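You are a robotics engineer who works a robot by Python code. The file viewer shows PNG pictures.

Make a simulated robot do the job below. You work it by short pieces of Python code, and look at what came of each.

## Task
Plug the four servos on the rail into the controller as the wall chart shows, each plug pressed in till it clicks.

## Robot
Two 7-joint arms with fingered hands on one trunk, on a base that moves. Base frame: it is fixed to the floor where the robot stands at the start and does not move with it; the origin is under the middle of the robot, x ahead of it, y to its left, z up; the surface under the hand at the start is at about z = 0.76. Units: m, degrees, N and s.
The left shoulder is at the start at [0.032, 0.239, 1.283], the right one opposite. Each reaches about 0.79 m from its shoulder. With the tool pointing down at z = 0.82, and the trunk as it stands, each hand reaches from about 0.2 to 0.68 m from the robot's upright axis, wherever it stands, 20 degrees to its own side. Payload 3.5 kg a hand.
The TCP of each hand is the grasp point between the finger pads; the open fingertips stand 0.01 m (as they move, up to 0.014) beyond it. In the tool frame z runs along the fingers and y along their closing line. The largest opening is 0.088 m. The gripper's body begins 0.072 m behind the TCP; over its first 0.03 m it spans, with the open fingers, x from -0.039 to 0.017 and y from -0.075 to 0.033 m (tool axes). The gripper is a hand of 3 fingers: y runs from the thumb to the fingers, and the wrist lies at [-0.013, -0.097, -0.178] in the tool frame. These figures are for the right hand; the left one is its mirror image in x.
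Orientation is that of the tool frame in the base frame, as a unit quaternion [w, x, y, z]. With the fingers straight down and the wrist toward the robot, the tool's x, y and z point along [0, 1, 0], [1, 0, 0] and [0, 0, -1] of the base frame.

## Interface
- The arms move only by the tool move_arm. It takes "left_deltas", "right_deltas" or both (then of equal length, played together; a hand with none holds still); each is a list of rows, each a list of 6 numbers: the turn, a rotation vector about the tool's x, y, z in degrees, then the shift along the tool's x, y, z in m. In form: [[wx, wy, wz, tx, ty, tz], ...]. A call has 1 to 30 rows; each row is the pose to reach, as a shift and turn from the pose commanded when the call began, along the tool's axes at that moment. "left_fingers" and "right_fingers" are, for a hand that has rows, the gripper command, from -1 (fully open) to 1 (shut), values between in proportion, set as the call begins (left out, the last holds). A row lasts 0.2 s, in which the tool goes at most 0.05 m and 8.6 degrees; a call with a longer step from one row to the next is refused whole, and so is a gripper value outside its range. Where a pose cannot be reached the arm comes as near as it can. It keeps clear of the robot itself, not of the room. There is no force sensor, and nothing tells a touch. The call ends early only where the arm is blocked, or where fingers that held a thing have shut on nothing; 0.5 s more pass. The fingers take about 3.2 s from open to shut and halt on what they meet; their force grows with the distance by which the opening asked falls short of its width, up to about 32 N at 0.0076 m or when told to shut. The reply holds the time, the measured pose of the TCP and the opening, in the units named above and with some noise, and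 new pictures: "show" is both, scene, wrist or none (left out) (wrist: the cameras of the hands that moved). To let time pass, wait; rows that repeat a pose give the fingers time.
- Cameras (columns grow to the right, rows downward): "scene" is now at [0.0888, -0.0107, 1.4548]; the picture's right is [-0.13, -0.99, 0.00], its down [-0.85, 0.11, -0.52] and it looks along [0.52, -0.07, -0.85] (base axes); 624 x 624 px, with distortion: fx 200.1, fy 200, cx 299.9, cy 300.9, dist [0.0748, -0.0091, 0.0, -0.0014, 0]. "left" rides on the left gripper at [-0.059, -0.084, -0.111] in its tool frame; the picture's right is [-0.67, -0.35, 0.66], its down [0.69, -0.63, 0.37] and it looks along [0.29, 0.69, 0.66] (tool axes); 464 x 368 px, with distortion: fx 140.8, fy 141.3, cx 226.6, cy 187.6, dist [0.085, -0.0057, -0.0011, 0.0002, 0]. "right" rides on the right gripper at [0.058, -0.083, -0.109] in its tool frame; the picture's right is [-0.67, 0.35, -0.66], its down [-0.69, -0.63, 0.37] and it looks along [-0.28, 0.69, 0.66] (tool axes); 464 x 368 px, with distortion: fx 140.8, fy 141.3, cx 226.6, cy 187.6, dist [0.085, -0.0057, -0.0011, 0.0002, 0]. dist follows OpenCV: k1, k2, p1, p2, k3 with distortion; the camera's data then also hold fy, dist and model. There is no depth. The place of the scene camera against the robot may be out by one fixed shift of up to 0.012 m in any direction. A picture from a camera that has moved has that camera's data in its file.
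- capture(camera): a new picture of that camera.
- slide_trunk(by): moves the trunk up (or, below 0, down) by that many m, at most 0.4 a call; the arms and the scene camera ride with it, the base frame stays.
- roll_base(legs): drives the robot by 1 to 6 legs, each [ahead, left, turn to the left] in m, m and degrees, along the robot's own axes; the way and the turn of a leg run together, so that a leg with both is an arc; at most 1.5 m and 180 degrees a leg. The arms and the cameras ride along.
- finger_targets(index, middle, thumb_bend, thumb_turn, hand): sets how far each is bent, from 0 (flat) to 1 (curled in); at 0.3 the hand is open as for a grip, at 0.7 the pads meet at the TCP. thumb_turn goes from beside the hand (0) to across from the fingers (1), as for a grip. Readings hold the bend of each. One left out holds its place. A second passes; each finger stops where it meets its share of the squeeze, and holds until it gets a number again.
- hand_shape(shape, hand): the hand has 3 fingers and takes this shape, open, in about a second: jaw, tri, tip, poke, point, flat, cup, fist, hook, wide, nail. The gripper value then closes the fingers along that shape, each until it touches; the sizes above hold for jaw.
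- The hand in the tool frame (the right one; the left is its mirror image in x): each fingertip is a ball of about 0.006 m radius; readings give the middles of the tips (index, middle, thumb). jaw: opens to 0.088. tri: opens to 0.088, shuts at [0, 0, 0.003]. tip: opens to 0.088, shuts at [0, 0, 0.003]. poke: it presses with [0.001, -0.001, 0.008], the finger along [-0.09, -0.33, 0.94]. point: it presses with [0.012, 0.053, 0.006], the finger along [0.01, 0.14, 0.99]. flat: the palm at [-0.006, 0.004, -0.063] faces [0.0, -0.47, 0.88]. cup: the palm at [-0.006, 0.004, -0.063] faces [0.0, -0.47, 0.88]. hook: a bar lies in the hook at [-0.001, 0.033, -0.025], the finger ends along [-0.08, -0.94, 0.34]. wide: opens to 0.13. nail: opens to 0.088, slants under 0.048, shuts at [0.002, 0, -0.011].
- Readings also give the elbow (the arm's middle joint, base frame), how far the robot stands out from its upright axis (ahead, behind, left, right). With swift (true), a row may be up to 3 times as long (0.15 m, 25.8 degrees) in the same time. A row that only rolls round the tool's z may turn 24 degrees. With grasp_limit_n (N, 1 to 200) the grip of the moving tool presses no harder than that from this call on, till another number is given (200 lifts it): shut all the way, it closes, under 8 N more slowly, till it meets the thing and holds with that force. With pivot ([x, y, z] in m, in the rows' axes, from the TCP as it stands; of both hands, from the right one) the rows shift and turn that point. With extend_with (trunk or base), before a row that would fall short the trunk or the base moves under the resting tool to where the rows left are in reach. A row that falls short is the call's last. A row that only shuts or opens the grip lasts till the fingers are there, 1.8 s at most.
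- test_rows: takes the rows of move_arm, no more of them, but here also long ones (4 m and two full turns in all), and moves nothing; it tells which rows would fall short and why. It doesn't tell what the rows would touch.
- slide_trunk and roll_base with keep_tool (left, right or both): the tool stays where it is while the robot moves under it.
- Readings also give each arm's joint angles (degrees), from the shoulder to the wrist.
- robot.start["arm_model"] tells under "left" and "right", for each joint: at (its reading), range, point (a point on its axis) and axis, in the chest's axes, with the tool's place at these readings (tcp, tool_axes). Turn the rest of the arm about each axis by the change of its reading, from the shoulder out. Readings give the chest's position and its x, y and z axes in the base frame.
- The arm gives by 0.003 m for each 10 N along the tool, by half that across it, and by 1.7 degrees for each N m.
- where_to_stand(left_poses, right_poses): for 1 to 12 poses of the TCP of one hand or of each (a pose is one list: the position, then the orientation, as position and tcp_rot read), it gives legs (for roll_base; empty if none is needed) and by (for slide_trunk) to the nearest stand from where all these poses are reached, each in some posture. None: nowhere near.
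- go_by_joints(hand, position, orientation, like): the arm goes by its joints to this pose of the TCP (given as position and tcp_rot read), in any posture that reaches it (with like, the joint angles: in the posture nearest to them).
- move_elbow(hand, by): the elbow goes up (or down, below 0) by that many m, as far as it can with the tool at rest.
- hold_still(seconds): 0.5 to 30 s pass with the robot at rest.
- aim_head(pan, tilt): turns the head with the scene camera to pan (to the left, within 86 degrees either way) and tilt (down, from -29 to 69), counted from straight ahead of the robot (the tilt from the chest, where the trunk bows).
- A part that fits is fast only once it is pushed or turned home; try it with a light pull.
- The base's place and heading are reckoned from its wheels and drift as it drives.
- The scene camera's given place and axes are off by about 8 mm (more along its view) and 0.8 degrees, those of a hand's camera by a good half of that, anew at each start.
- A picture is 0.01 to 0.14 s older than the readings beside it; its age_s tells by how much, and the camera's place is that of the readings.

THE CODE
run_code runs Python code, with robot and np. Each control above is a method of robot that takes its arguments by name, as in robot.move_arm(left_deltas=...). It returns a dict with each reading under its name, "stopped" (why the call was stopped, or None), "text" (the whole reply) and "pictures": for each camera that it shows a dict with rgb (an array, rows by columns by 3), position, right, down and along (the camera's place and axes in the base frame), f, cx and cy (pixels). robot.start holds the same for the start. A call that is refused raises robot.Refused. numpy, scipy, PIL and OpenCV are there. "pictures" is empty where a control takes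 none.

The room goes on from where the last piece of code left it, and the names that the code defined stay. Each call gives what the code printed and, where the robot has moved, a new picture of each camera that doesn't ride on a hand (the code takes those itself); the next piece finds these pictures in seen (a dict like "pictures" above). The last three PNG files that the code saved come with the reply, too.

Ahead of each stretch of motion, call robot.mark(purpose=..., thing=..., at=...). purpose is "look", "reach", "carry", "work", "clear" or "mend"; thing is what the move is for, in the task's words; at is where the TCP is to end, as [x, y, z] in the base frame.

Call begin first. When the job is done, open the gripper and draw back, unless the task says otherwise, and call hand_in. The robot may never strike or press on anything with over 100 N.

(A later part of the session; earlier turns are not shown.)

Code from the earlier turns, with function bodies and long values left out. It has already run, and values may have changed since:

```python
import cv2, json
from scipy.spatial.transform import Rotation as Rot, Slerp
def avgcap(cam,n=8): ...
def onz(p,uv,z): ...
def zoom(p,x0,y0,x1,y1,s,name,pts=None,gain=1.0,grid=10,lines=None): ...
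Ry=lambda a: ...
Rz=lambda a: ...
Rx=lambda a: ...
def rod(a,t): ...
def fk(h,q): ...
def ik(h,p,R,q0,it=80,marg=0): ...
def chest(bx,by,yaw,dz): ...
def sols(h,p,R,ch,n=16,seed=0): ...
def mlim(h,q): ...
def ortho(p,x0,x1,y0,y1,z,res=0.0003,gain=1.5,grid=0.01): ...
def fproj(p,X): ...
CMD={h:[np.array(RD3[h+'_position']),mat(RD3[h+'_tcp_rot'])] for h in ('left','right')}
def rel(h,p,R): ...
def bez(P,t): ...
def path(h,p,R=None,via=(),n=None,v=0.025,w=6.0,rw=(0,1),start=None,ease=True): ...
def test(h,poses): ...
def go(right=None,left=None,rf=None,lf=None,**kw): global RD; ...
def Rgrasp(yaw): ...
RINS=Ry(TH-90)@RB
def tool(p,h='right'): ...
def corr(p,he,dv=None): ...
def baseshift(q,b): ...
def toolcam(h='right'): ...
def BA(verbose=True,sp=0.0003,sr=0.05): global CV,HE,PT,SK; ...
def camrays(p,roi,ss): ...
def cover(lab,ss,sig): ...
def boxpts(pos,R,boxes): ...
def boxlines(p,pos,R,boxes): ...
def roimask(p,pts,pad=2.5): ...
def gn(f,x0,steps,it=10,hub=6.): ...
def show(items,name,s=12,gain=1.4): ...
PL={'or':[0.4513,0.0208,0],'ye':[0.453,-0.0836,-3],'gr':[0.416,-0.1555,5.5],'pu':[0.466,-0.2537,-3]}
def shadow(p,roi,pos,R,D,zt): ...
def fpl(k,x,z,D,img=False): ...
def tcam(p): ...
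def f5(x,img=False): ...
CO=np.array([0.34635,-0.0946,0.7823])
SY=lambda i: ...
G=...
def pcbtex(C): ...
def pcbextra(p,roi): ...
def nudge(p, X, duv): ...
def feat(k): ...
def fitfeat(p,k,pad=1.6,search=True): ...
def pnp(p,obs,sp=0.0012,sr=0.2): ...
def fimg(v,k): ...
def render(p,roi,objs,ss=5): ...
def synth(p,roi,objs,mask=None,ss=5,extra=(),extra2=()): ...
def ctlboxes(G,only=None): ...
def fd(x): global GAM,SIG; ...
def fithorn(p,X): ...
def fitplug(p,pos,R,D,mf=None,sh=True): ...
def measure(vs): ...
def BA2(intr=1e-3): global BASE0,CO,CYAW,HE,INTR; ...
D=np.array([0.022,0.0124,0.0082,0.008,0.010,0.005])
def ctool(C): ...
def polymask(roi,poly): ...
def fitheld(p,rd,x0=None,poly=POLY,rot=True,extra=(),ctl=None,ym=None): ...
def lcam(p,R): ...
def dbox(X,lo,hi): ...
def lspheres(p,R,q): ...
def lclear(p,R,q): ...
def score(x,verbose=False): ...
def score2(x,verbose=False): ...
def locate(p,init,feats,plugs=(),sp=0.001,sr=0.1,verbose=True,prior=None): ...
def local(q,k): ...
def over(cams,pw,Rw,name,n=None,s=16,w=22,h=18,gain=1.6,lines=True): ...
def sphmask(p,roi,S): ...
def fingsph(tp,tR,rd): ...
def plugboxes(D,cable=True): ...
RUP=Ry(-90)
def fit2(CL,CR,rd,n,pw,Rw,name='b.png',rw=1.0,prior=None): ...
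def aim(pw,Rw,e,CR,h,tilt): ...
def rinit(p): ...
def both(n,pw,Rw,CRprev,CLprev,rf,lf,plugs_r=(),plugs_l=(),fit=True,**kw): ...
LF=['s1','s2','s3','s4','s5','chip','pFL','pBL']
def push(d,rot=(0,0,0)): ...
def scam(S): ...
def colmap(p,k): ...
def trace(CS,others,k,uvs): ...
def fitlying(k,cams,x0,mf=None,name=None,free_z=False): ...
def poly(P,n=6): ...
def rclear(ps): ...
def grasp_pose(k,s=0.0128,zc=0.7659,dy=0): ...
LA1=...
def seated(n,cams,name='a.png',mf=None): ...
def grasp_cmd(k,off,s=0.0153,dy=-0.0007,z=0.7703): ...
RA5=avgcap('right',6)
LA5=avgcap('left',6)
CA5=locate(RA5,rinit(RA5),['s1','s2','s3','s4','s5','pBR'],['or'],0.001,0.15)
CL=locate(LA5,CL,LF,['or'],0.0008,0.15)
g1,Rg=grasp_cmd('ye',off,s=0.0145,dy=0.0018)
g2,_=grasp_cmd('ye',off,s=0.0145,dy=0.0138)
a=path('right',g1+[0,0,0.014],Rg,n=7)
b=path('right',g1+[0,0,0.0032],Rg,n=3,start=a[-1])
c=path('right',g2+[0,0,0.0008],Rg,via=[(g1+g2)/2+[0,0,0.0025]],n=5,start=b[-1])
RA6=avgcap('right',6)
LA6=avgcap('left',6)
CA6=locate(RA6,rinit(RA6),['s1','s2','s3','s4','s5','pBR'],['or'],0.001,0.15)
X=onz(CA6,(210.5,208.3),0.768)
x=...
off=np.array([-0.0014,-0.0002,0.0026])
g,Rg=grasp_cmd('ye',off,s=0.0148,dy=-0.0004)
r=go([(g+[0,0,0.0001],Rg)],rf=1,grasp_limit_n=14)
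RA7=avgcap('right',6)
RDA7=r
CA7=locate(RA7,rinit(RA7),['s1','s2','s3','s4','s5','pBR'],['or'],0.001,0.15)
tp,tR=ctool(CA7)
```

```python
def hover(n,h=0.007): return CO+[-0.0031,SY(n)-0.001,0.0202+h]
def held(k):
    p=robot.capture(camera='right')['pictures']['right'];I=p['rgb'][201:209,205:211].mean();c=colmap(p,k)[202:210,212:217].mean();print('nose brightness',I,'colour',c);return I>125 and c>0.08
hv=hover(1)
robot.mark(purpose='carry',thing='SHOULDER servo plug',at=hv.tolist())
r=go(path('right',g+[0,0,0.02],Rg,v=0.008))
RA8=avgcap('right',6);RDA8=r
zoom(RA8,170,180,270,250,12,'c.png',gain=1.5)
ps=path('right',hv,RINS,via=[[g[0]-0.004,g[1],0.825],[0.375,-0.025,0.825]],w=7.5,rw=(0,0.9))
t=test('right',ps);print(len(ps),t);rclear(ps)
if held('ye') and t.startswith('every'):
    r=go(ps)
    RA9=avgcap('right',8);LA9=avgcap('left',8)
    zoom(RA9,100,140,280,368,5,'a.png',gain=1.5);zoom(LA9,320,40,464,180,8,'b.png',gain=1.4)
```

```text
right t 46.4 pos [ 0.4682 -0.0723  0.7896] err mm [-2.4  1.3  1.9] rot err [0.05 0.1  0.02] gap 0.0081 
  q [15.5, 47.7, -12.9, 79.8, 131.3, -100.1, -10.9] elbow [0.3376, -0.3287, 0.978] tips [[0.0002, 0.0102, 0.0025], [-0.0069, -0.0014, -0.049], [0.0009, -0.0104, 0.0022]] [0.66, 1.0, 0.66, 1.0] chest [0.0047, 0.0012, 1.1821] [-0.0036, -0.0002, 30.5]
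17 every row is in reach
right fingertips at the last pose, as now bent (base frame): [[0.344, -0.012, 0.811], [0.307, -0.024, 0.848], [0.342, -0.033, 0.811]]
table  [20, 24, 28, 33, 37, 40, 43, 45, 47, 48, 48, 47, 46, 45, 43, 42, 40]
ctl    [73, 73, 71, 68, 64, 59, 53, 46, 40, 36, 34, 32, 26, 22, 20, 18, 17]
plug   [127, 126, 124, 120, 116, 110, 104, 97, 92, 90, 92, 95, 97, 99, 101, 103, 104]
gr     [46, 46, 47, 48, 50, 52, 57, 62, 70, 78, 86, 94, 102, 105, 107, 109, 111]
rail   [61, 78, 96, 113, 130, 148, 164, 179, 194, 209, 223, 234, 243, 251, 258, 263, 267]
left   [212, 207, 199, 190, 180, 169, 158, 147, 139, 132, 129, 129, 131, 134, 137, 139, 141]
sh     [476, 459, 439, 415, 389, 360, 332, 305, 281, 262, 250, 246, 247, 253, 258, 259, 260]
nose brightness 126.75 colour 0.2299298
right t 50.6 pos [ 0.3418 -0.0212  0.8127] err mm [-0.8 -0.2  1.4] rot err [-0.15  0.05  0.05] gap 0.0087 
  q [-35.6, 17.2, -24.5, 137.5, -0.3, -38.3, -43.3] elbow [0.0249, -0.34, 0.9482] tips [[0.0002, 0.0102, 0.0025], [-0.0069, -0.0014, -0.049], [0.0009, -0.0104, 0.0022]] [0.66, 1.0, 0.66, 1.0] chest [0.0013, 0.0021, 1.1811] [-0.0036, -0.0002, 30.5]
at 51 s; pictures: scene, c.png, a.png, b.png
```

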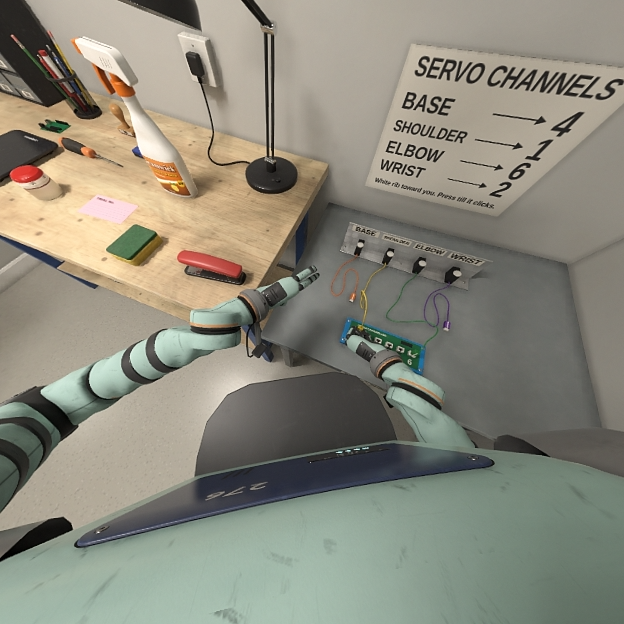

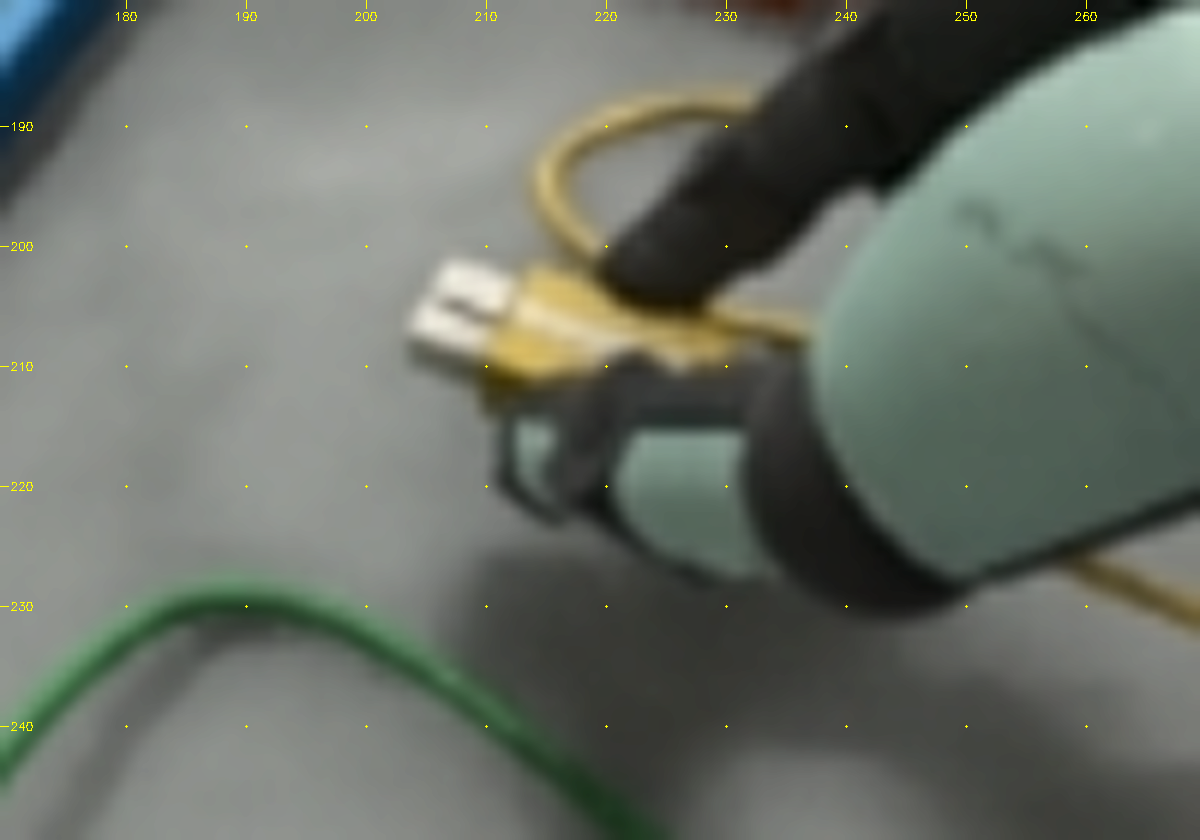

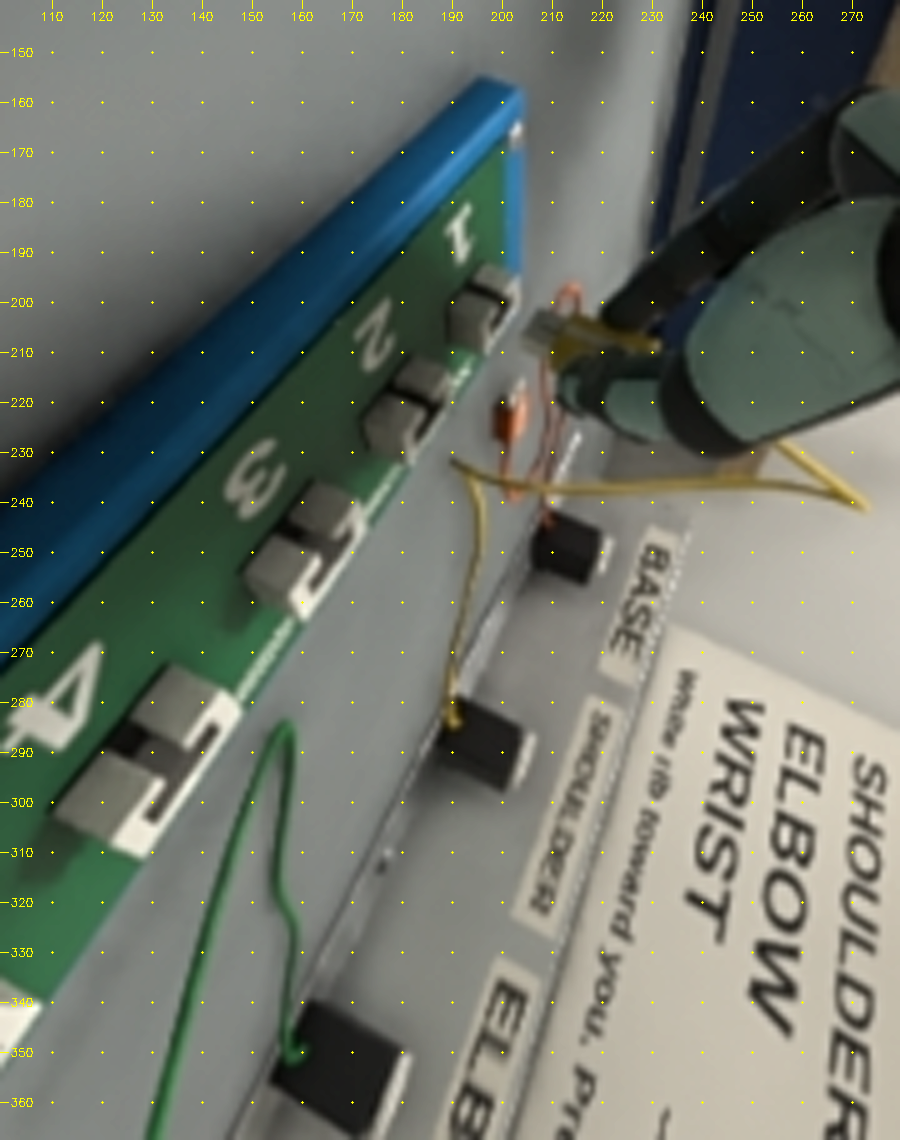

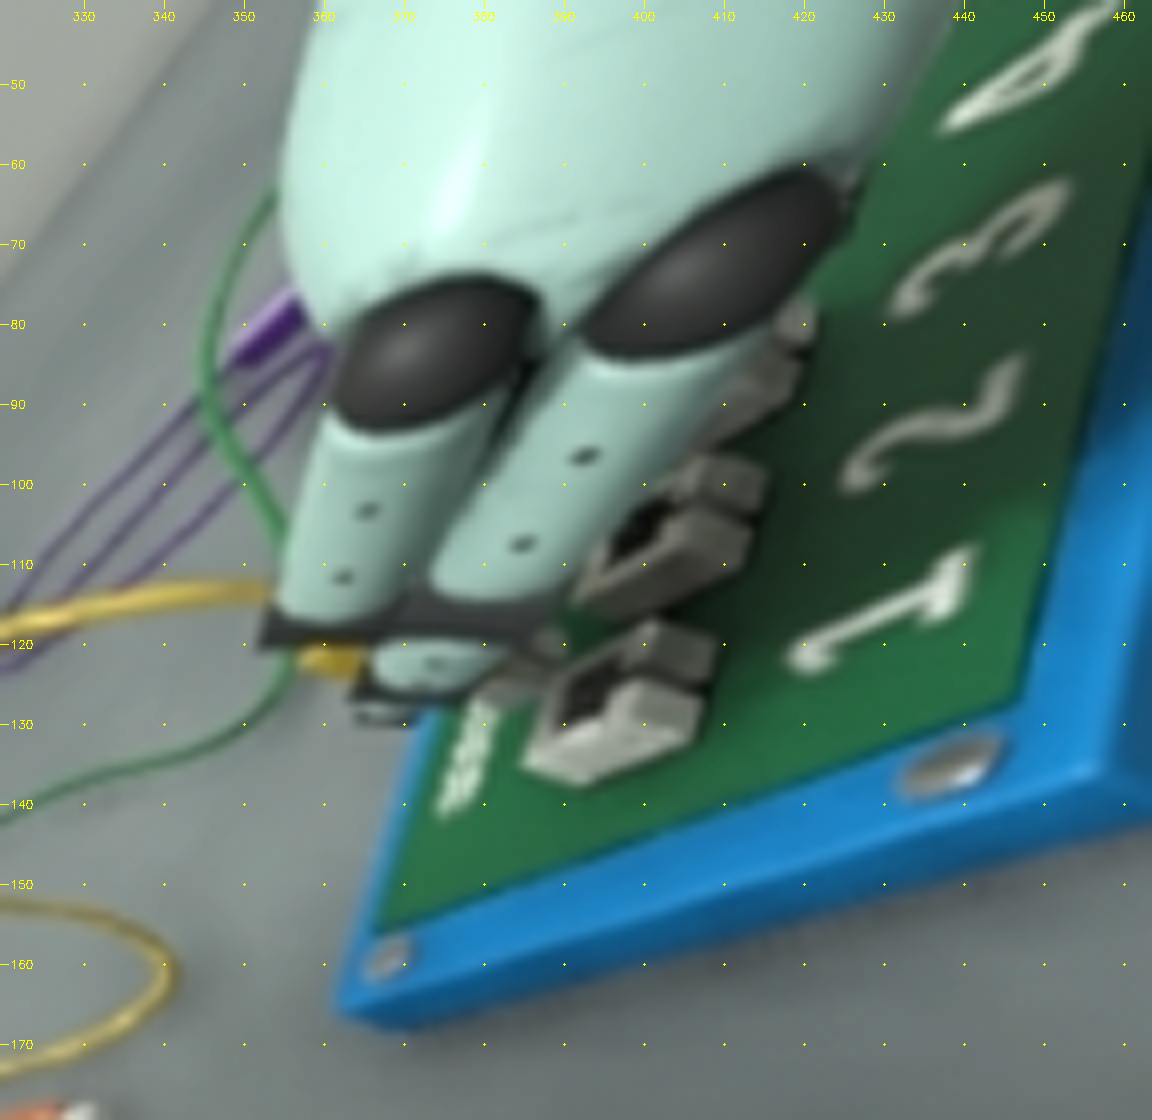

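```python
np.seterr(all='ignore')
LF=['s1','s2','pFL','pBL'];RF=['s1','s2','s3','s4','pFL']
CL=locate(LA9,CL,LF,['or'],0.0006,0.15);CR=locate(RA9,rinit(RA9),RF,['or'],0.001,0.15)
PY=[(201,207),(205.5,198.5),(215,199),(217.3,203.5),(221,206),(227,207.5),(226,209),(219,208.5),(212,210.5),(208,213),(201,211)]
ims=[]
for nm,p,rd,C,pl in (('table',RA7,RDA7,CA7,PY),('lifted',RA8,RDA8,None,PY),('hover',RA9,RD,CR,[(203,207),(206,200),(210,200),(215,201.5),(218,203.5),(221,206),(227,207.5),(226,209),(219,208.5),(212,210.5),(207,210),(203,211)])):
    x,(pp,Rp),im=fitheld(p,rd,poly=pl,ym=0.0007,x0=[-0.011,-0.003,0,0,0]);ims.append(im);print(nm,'tip in tool',(pp-Rp[:,0]*0.008)*1e3)
    if C is not None:
        tp,tR=ctool(C);pw=tp+tR@pp;Rw=tR@Rp;print('  plug',pw,'tip-hole',(pw-Rw[:,0]*.008-CO-[0,SY(1),0])*1e3,np.degrees(Rot.from_matrix(Rw@RUP.T).as_rotvec()))
print('tool-cmd',(tp-CMD['right'][0])*1e3)
show(ims,'b.png',s=16);over([local(CL,'s1'),local(CR,'s1')],pw,Rw,'a.png',w=26)
```

```text
cam [0.1876 0.1635 0.9419] d [ 0.02  0.41 -0.13] [ 0.06  0.02 -0.08] {'s1': (0.69, 0.45), 's2': (-0.05, -0.21), 'pFL': (-0.22, -0.07), 'pBL': (-0.33, 0.03), 'or': (0.03, 0.05)}
cam [ 0.2127 -0.115   0.8373] d [-1.13  1.14 -0.25] [ 0.09 -0.05  0.05] {'s1': (0.1, -0.07), 's2': (0.01, 0.03), 's3': (0.04, -0.05), 's4': (-0.04, 0.01), 'pFL': (-0.84, 1.24), 'or': (-0.06, -0.07)}
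held [-12.7   -3.78] [ 1.4 -5.1 -2.3] res 3.04 sd [0.12 0.13] [0.8 0.7 0.5]
table tip in tool [12.97    1.6446 19.633 ]
  plug [ 0.4544 -0.0706  0.7636] tip-hole [100.7984 -49.3573 -21.2491] [ 7.4646 84.8192 -5.7755]
held [-12.93  -4.42] [ 0.6 -5.2 -2.2] res 1.84 sd [0.1  0.08] [0.6 0.5 0.3]
lifted tip in tool [12.7759  1.5562 19.8884]
held [-12.01  -4.59] [-3.   0.1 -1.2] res 0.87 sd [0.07 0.12] [0.8 0.6 0.5]
hover tip in tool [13.5223  0.8903 18.2568]
  plug [ 0.3469 -0.0196  0.7994] tip-hole [1.1369 0.6076 7.3119] [ 1.2336  0.0876 -2.8506]
tool-cmd [-1.8441  0.7014  2.0015]
at 51 s; pictures: b.png, a.png
```

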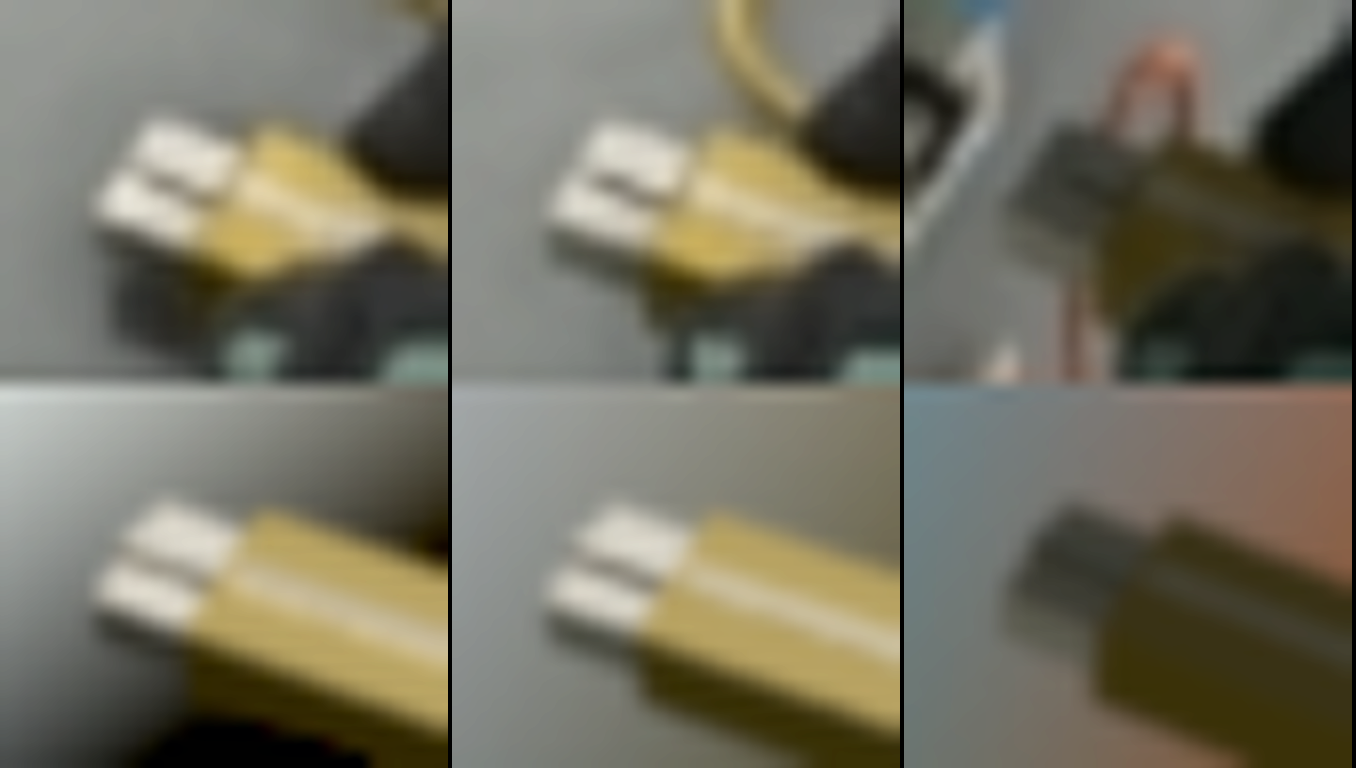

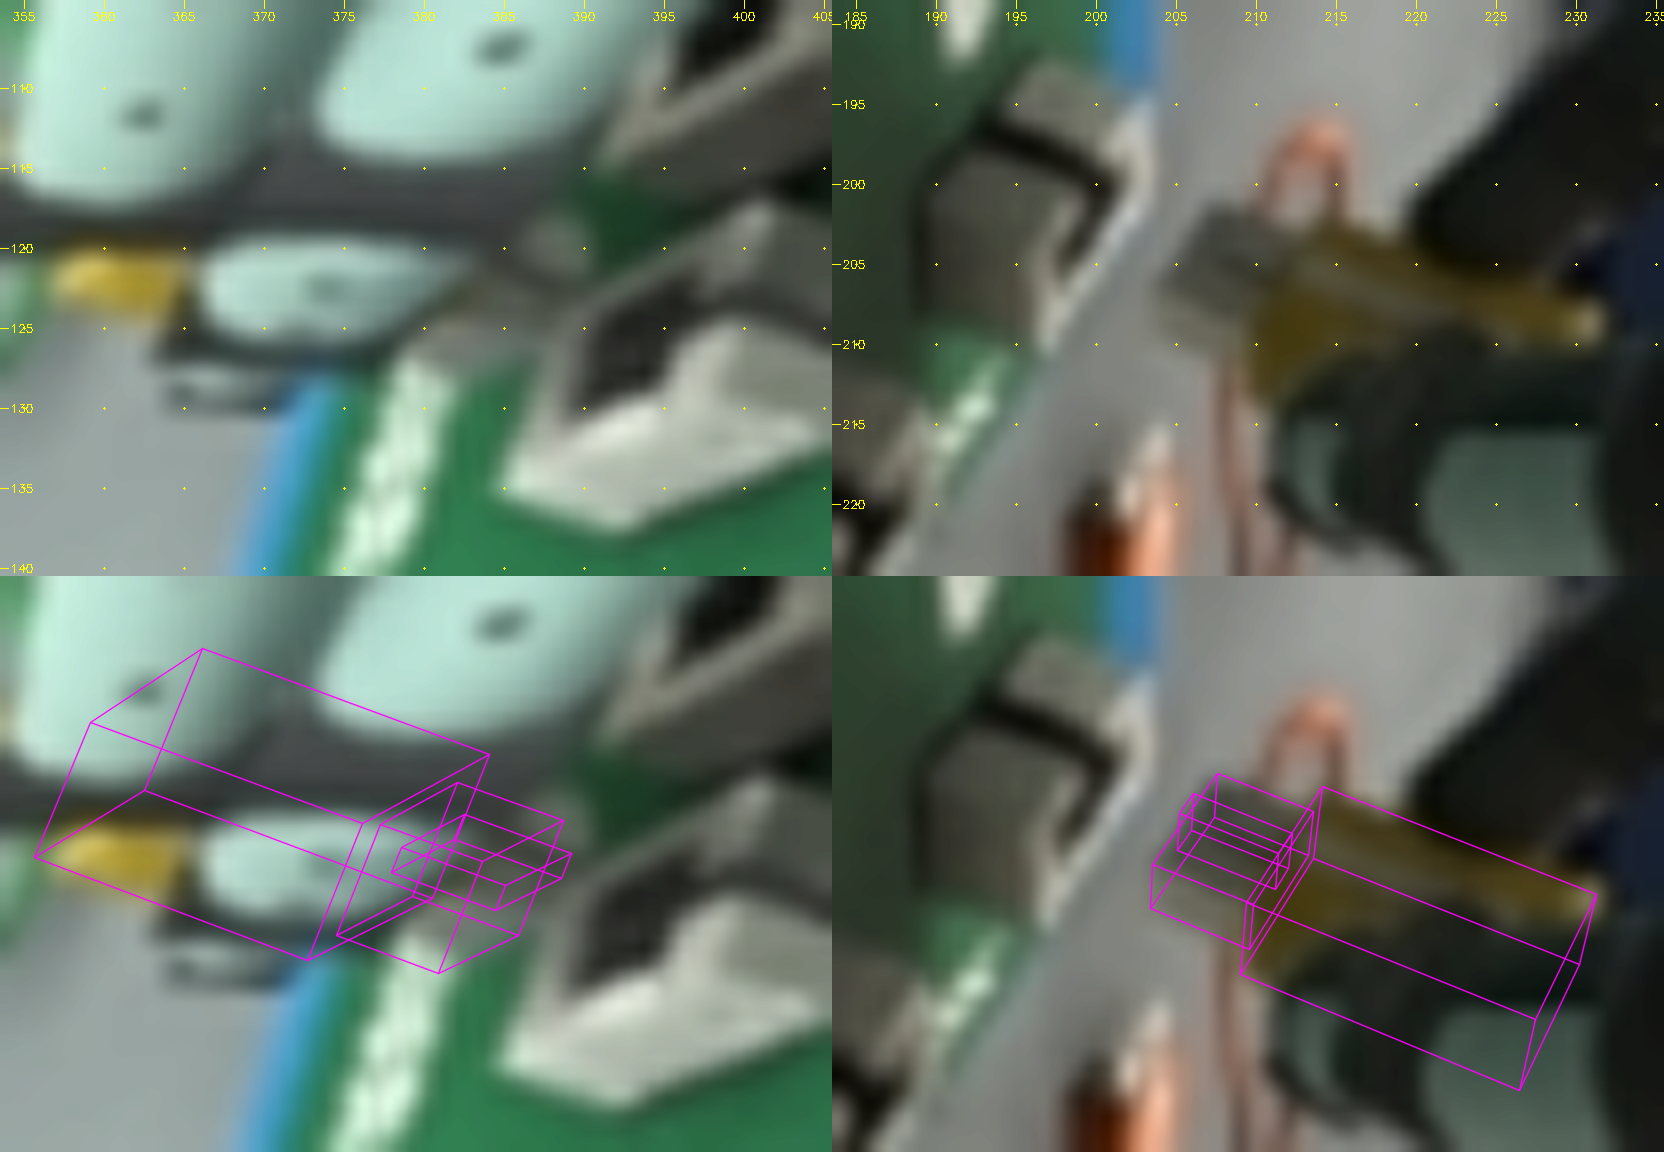

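```python
CLref=locate(LA1,CL,['s1','s2','s3','s4','s5','chip','pFL','pBL'],['or'],0.0008,0.15)
def ltrack(p,pts=((440,133),(366,159),(428,117),(287,150),(272,201),(235,150),(250,255)),verbose=True):
    # left camera placed by aligning patches with the reference picture
    g0=CLref['rgb'].astype(np.float32);g1=p['rgb'].astype(np.float32);obs=[]
    for (u,v),z in zip(pts[:2]+pts[3:5],(0.773,0.773,0.79,0.79)):
        def f(d):
            a=cv2.GaussianBlur(g0,(0,0),.7)[v-9:v+10,u-12:u+13].reshape(-1,3);b=cv2.getRectSubPix(cv2.GaussianBlur(g1,(0,0),.7),(25,19),(float(u+d[0]),float(v+d[1]))).reshape(-1,3)
            return (b*(a*b).sum(0)/(b*b).sum(0)-a).ravel()
        d,s,_=gn(f,[0,0],[.3,.3]);
        if s<6:obs.append((onz(CLref,(u,v),z),np.array([u,v])+d,0.05))
        if verbose:print((u,v),d.round(2),round(s,1),end='; ')
    q=dict(CLref);q['rgb']=p['rgb'];q,s=pnp(q,obs,0.0005,0.15);q['fo']={}
    if verbose:print('->',(s.x[:3]*1e3).round(2),np.degrees(s.x[3:]).round(2))
    return q
def fit3(CL,CR,n,pw,Rw,pL,pR,prior=(0,0,0),rw=1.5,name='b.png'):
    tp,tR=ctool(CR);views=[]
    for c,pls in ((CL,pL),(CR,pR)):
        if 's%d'%n in c['fo']:c=local(c,'s%d'%n)
        roi,m=roimask(c,boxpts(pw,Rw,plugboxes(D,False)),2.5);m&=np.any([polymask(roi,pl) for pl in pls],0);views.append((c,roi,m,pcbextra(c,roi)[:1]))
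    ctl=(CO,np.eye(3),ctlboxes(G,[n-1,n,n+1]))
    def pose(x):
        R=Rot.from_rotvec(np.radians(x[3:6])).as_matrix()@RUP;return x[:3]+R[:,0]*0.006,R
    def f(x,img=False):
        o=[synth(c,roi,[(*pose(x),plugboxes(D)),ctl],m,extra2=ex) for c,roi,m,ex in views]
        if img:return [(c,roi,(s[1]*(0.45+0.55*m[...,None])).astype(np.uint8)) for (c,roi,m,ex),s in zip(views,o)]
        return np.r_[o[0][0],o[1][0],(x[3:6]-prior)*rw]
    x,s,sd=gn(f,np.r_[pw-Rw[:,0]*0.006,np.degrees(Rot.from_matrix(Rw@RUP.T).as_rotvec())],[2e-4]*3+[.8,.8,1.5],it=15,hub=3);pw,Rw=pose(x)
    e=pw-Rw[:,0]*0.008-(CO+[0,SY(n),0])
    print('nose tip - hole mm',(e*1e3).round(2),'tilt',x[3:].round(1),'res',round(s,2),'sd',(sd[:3]*1e3).round(2),sd[3:].round(1),'| tip in tool',(tR.T@(pw-Rw[:,0]*0.008-tp)*1e3).round(2),'tool-cmd',((tp-CMD['right'][0])*1e3).round(2))
    show(f(x,True),name,s=16,gain=1.8);over([v[0] for v in views],pw,Rw,'a.png',w=26,gain=1.8)
    return pw,Rw,e
CL=ltrack(LA9)
pR=[[(202,207),(205.5,199),(209.5,199),(210,202),(216,202),(218,203.5),(221,206),(227,207.5),(226,209),(219,208.5),(212,210.5),(207,210),(206,212),(201,211)]]
pLp=[[(386,118),(390,117),(392,120),(388,124),(386,129),(382,131),(382,127.5),(379.5,126),(383,123),(385,121)],[(356,120.5),(364,120.5),(363,127),(357,126)]]
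pw,Rw,e=fit3(CL,CR,1,pw+[-0.0009,-0.0006,0.0002],Rw,pLp,pR,prior=[1.5,-1,-1])
pw,Rw,e=fit3(CL,CR,1,pw,Rw,pLp,pR,prior=[1.5,-1,-1])
```

```text
cam [0.1881 0.1635 0.9419] d [ 0.46  0.05 -0.  ] [-0.11  0.02  0.02] {'s1': (0.05, -0.01), 's2': (0.0, 0.0), 's3': (0.0, -0.06), 's4': (-0.01, -0.0), 's5': (-0.01, 0.0), 'chip': (-0.02, 0.02), 'pFL': (-0.14, 0.11), 'pBL': (-0.02, 0.02), 'or': (0.08, 0.14)}
(440, 133) [-1.28  0.33] 3.2; (366, 159) [-0.36  0.03] 1.6; (287, 150) [ 0.99 -2.74] 37.9; (272, 201) [0.13 0.02] 1.6; -> [-1.17  0.39  0.33] [ 0.05 -0.07 -0.01]
nose tip - hole mm [-0.26 -0.38  7.58] tilt [-1.8  2.4 -2.4] res 0.89 sd [0.04 0.04 0.04] [0.2 0.3 0.5] | tip in tool [14.17 -0.09 16.99] tool-cmd [-1.84  0.7   2.  ]
nose tip - hole mm [-0.2  -0.35  7.51] tilt [-1.7  2.  -2.3] res 0.96 sd [0.05 0.04 0.04] [0.2 0.3 0.5] | tip in tool [14.19 -0.07 17.08] tool-cmd [-1.84  0.7   2.  ]
at 51 s; pictures: b.png, a.png
```

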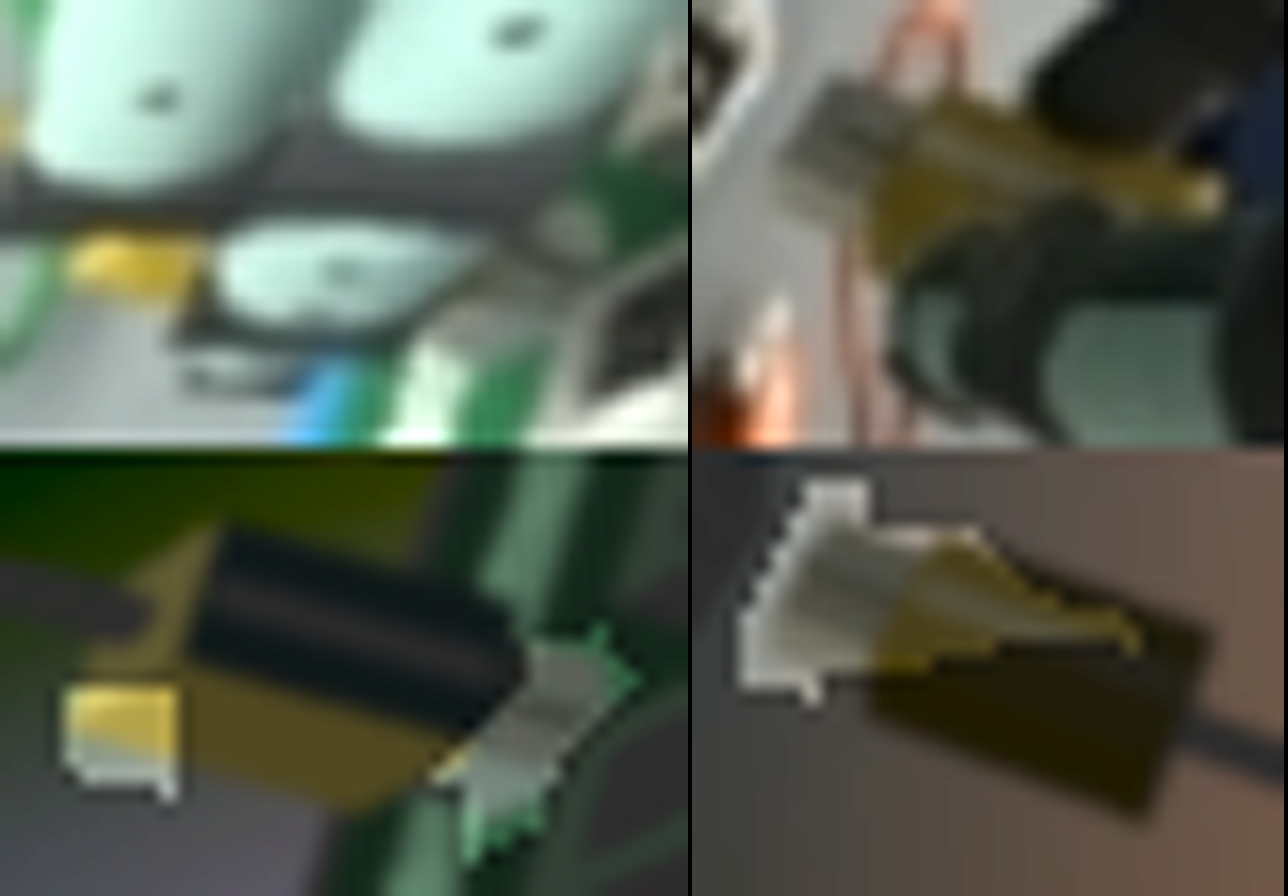

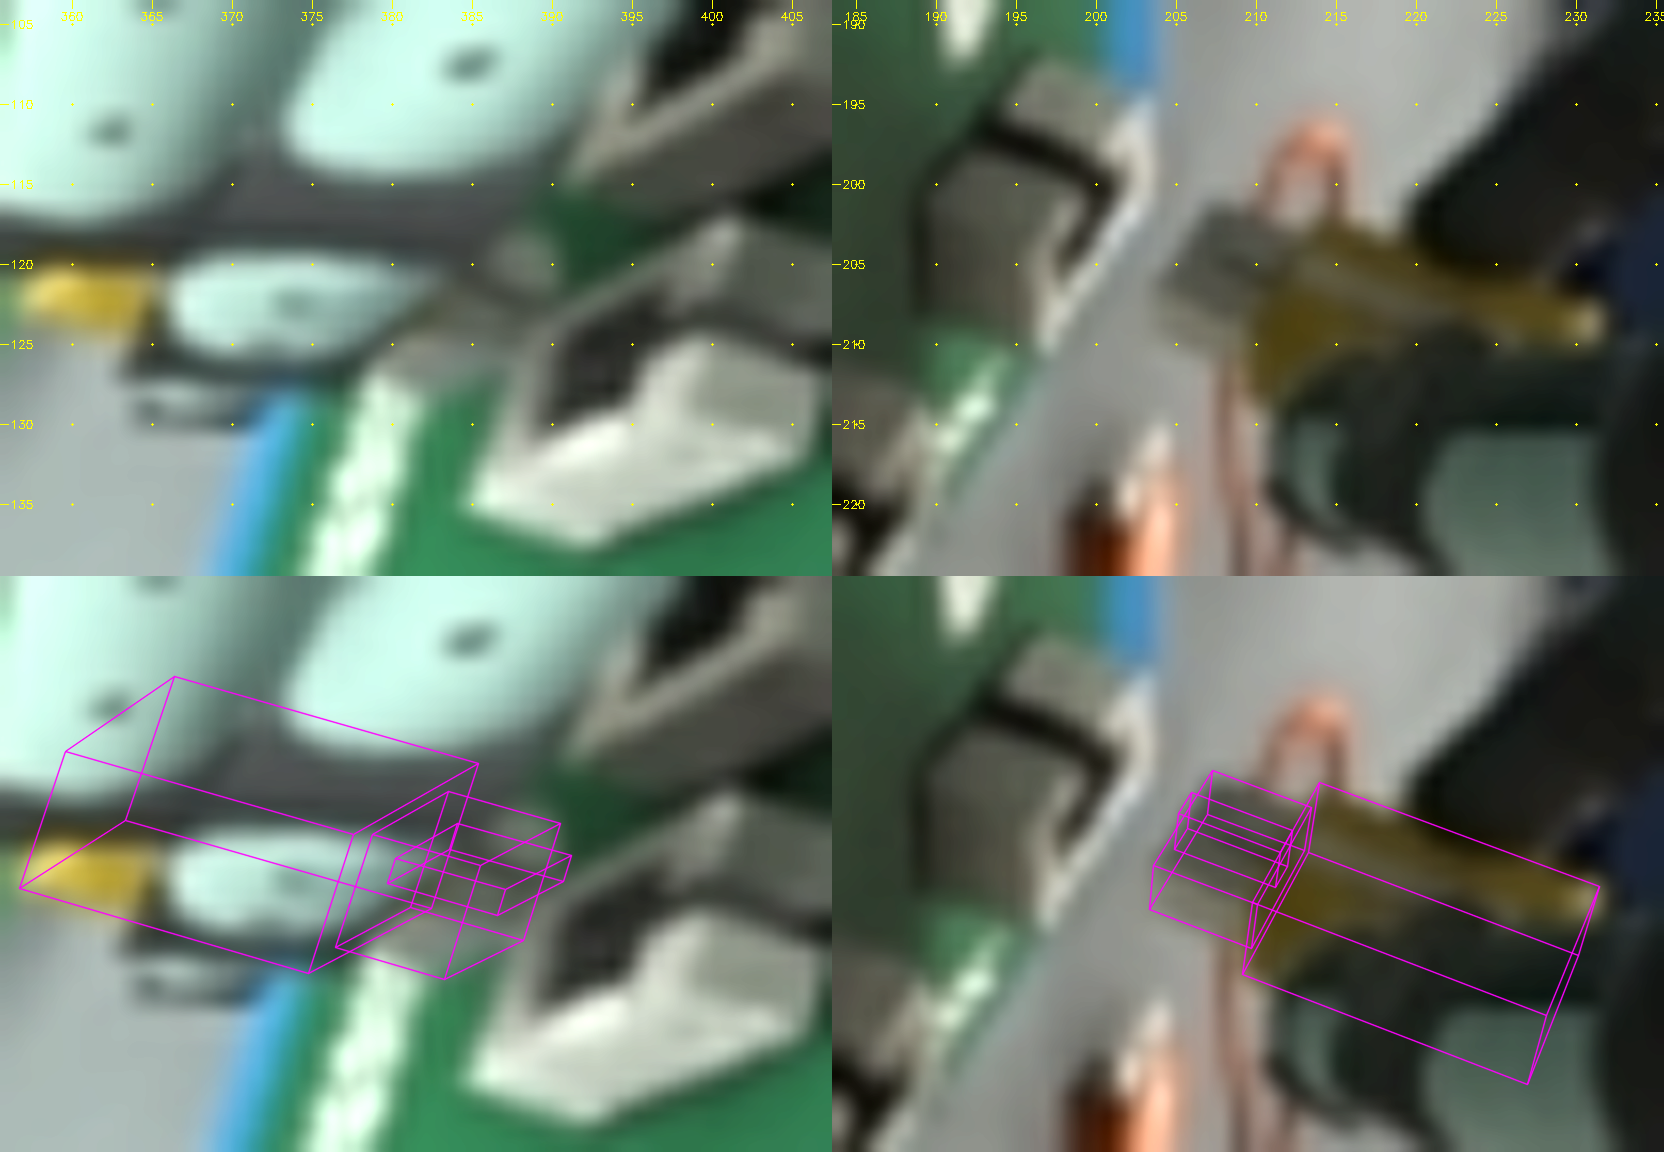

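```python
p_,R_=aim(pw,Rw,e*[0.6,0.8,1],CR,0.002,[-0.8,1,-2])
robot.mark(purpose='work',thing='SHOULDER servo plug',at=(p_+[0,0,-0.012]).tolist())
a=path('right',p_,R_,n=3,ease=False);b=path('right',p_+[0,0,-0.0052],R_,n=3,start=a[-1],ease=False)
r=go(a+b)
def look(n,pw,Rw,CRprev,rf,plugs=()):
    Lp=avgcap('left',6);Rp_=avgcap('right',6);CL=ltrack(Lp,verbose=False);CR=locate(Rp_,rinit(Rp_),rf,plugs,0.001,0.15)
    t0,R0_=ctool(CRprev);t1,R1_=ctool(CR);pw=t1+R1_@R0_.T@(pw-t0);Rw=R1_@R0_.T@Rw
    e=pw-Rw[:,0]*0.008-CO-[0,SY(n),0];print('if rigid',(e*1e3).round(2),np.degrees(Rot.from_matrix(Rw@RUP.T).as_rotvec()).round(1),'tool-cmd',((t1-CMD['right'][0])*1e3).round(2))
    over([CL,CR],pw,Rw,'a.png',w=26,gain=1.9);return CL,CR,pw,Rw,e
RF=['s2','s3','s4']
CL,CR,pw,Rw,e=look(1,pw,Rw,CR,RF,['or'])
```

```text
right t 52.3 pos [ 0.3399 -0.0225  0.8024] err mm [-2.5 -1.3  1.9] rot err [ 0.2  -0.23  0.14] gap 0.0079 
  q [-35.7, 19.8, -24.3, 134.9, -1.1, -32.0, -44.1] elbow [0.0323, -0.3506, 0.9527] tips [[-0.0005, 0.0091, 0.0046], [-0.0069, -0.0014, -0.049], [0.0012, -0.0092, 0.0022]] [0.65, 1.0, 0.66, 1.0] chest [0.0009, 0.0022, 1.1811] [-0.0036, -0.0002, 30.5]
cam [ 0.2151 -0.1212  0.8233] d [-1.01  0.66 -0.79] [ 0.12 -0.01 -0.07] {'s2': (0.02, 0.01), 's3': (-0.01, -0.03), 's4': (-0.01, 0.0), 'or': (0.05, 0.16)}
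if rigid [-0.33 -1.11 -2.01] [-0.5  1.  -0.3] tool-cmd [-2.11 -0.48  3.18]
at 52 s; pictures: scene, a.png
```

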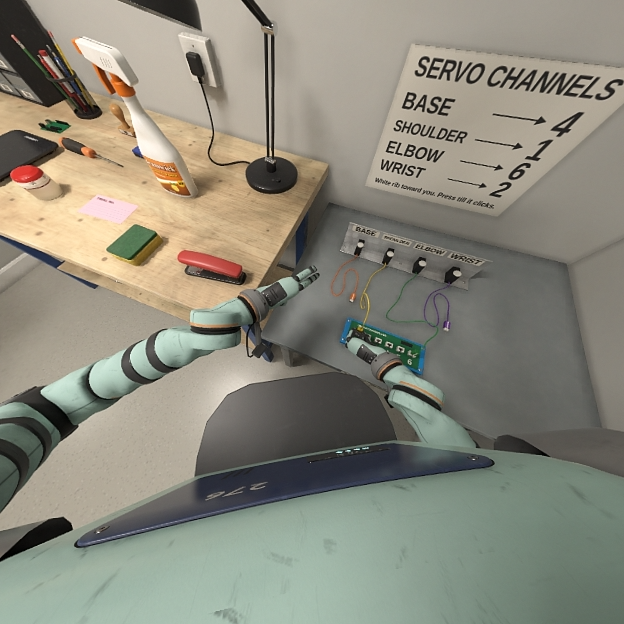

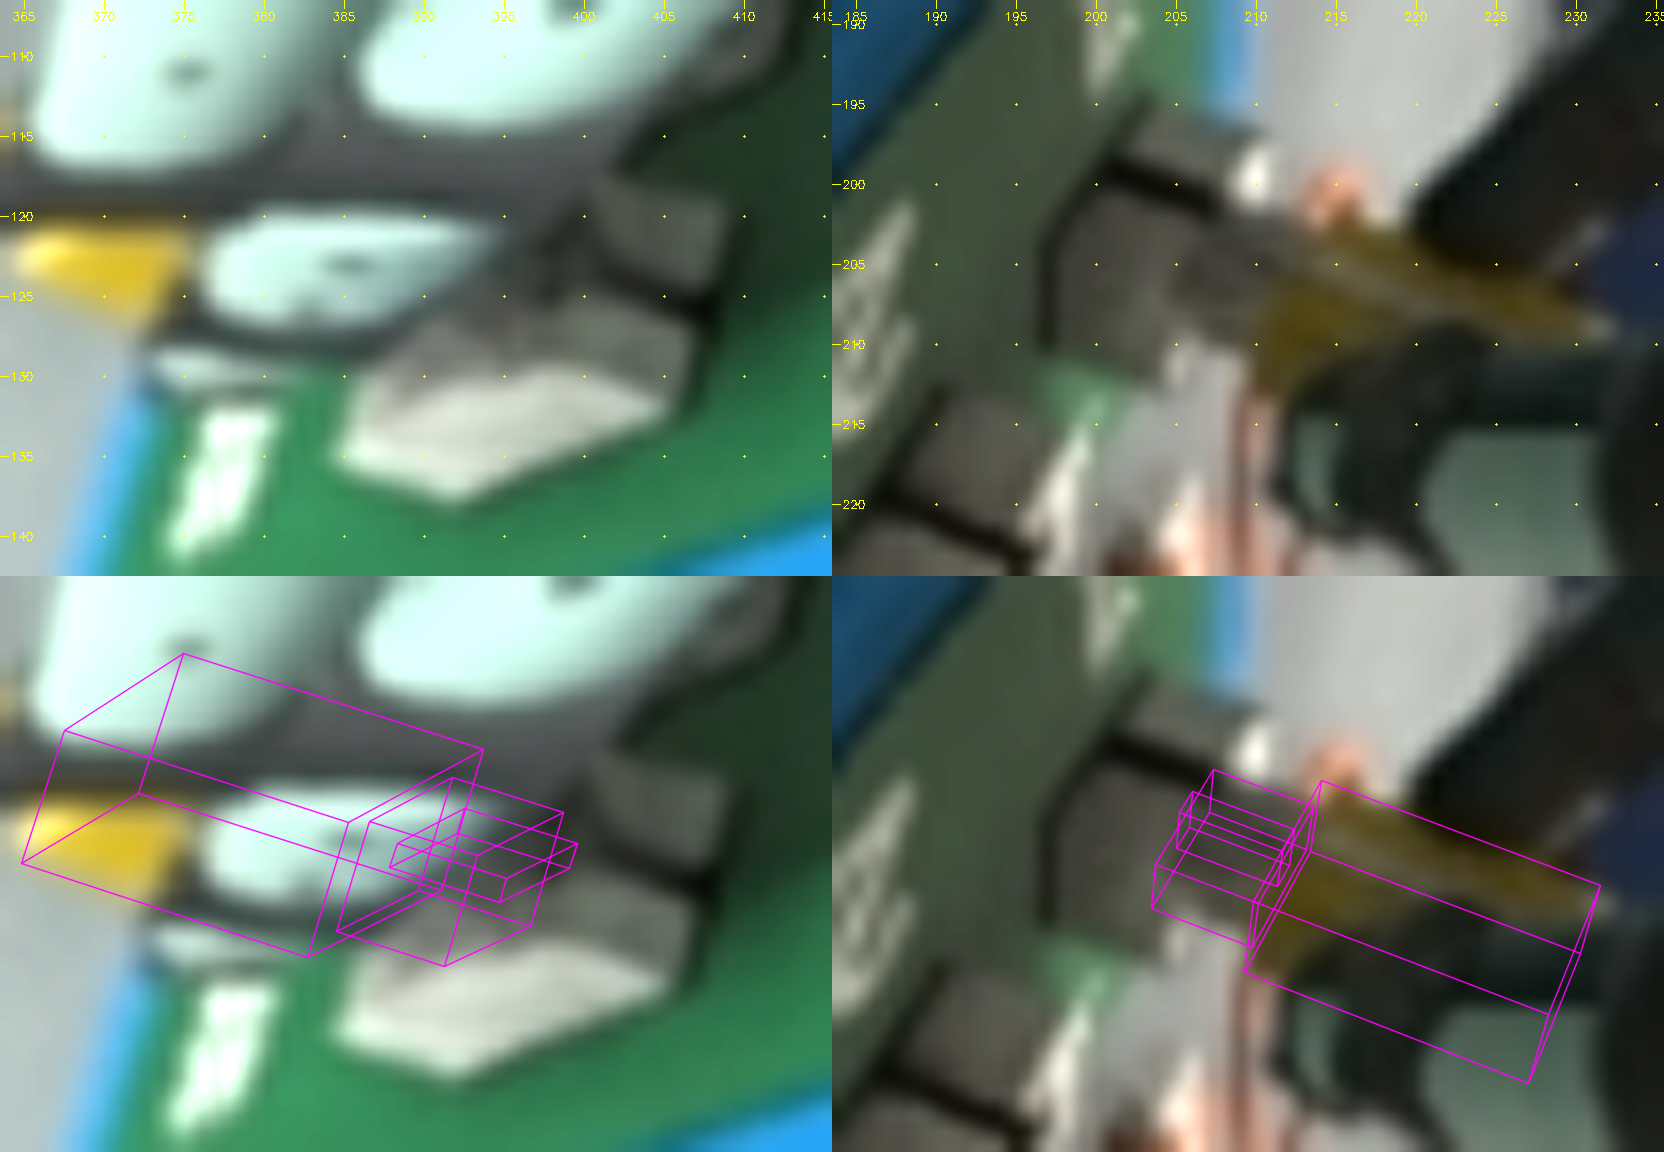

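```python
a=path('right',*push([0.2,0.6,-0.8]),n=2,ease=False);b=path('right',*push([0.8,0.6,-4.5]),n=2,start=a[-1],ease=False)
r=go(a+b,rf=1,grasp_limit_n=24)
CL,CR,pw,Rw,e=look(1,pw,Rw,CR,RF,['or'])
```

```text
right t 53.4 pos [ 0.341  -0.0209  0.7998] err mm [-2.2 -0.3  3.8] rot err [ 0.25 -0.33  0.04] gap 0.0059 
  q [-35.4, 19.4, -24.4, 134.0, -1.6, -31.4, -44.2] elbow [0.0341, -0.3491, 0.9505] tips [[0.001, 0.0087, 0.0031], [-0.0069, -0.0014, -0.049], [0.0, -0.0089, 0.0026]] [0.66, 1.0, 0.67, 1.0] chest [0.0011, 0.0017, 1.1816] [-0.0036, -0.0003, 30.5]
cam [ 0.215  -0.1195  0.8197] d [-0.92  1.24  0.07] [ 0.08 -0.02 -0.01] {'s2': (0.01, -0.0), 's3': (0.01, -0.01), 's4': (-0.01, 0.0), 'or': (-0.0, 0.11)}
if rigid [-0.41  0.62 -5.44] [-0.6  0.8 -0.3] tool-cmd [-3.05  0.66  4.24]
at 54 s; pictures: scene, a.png
```

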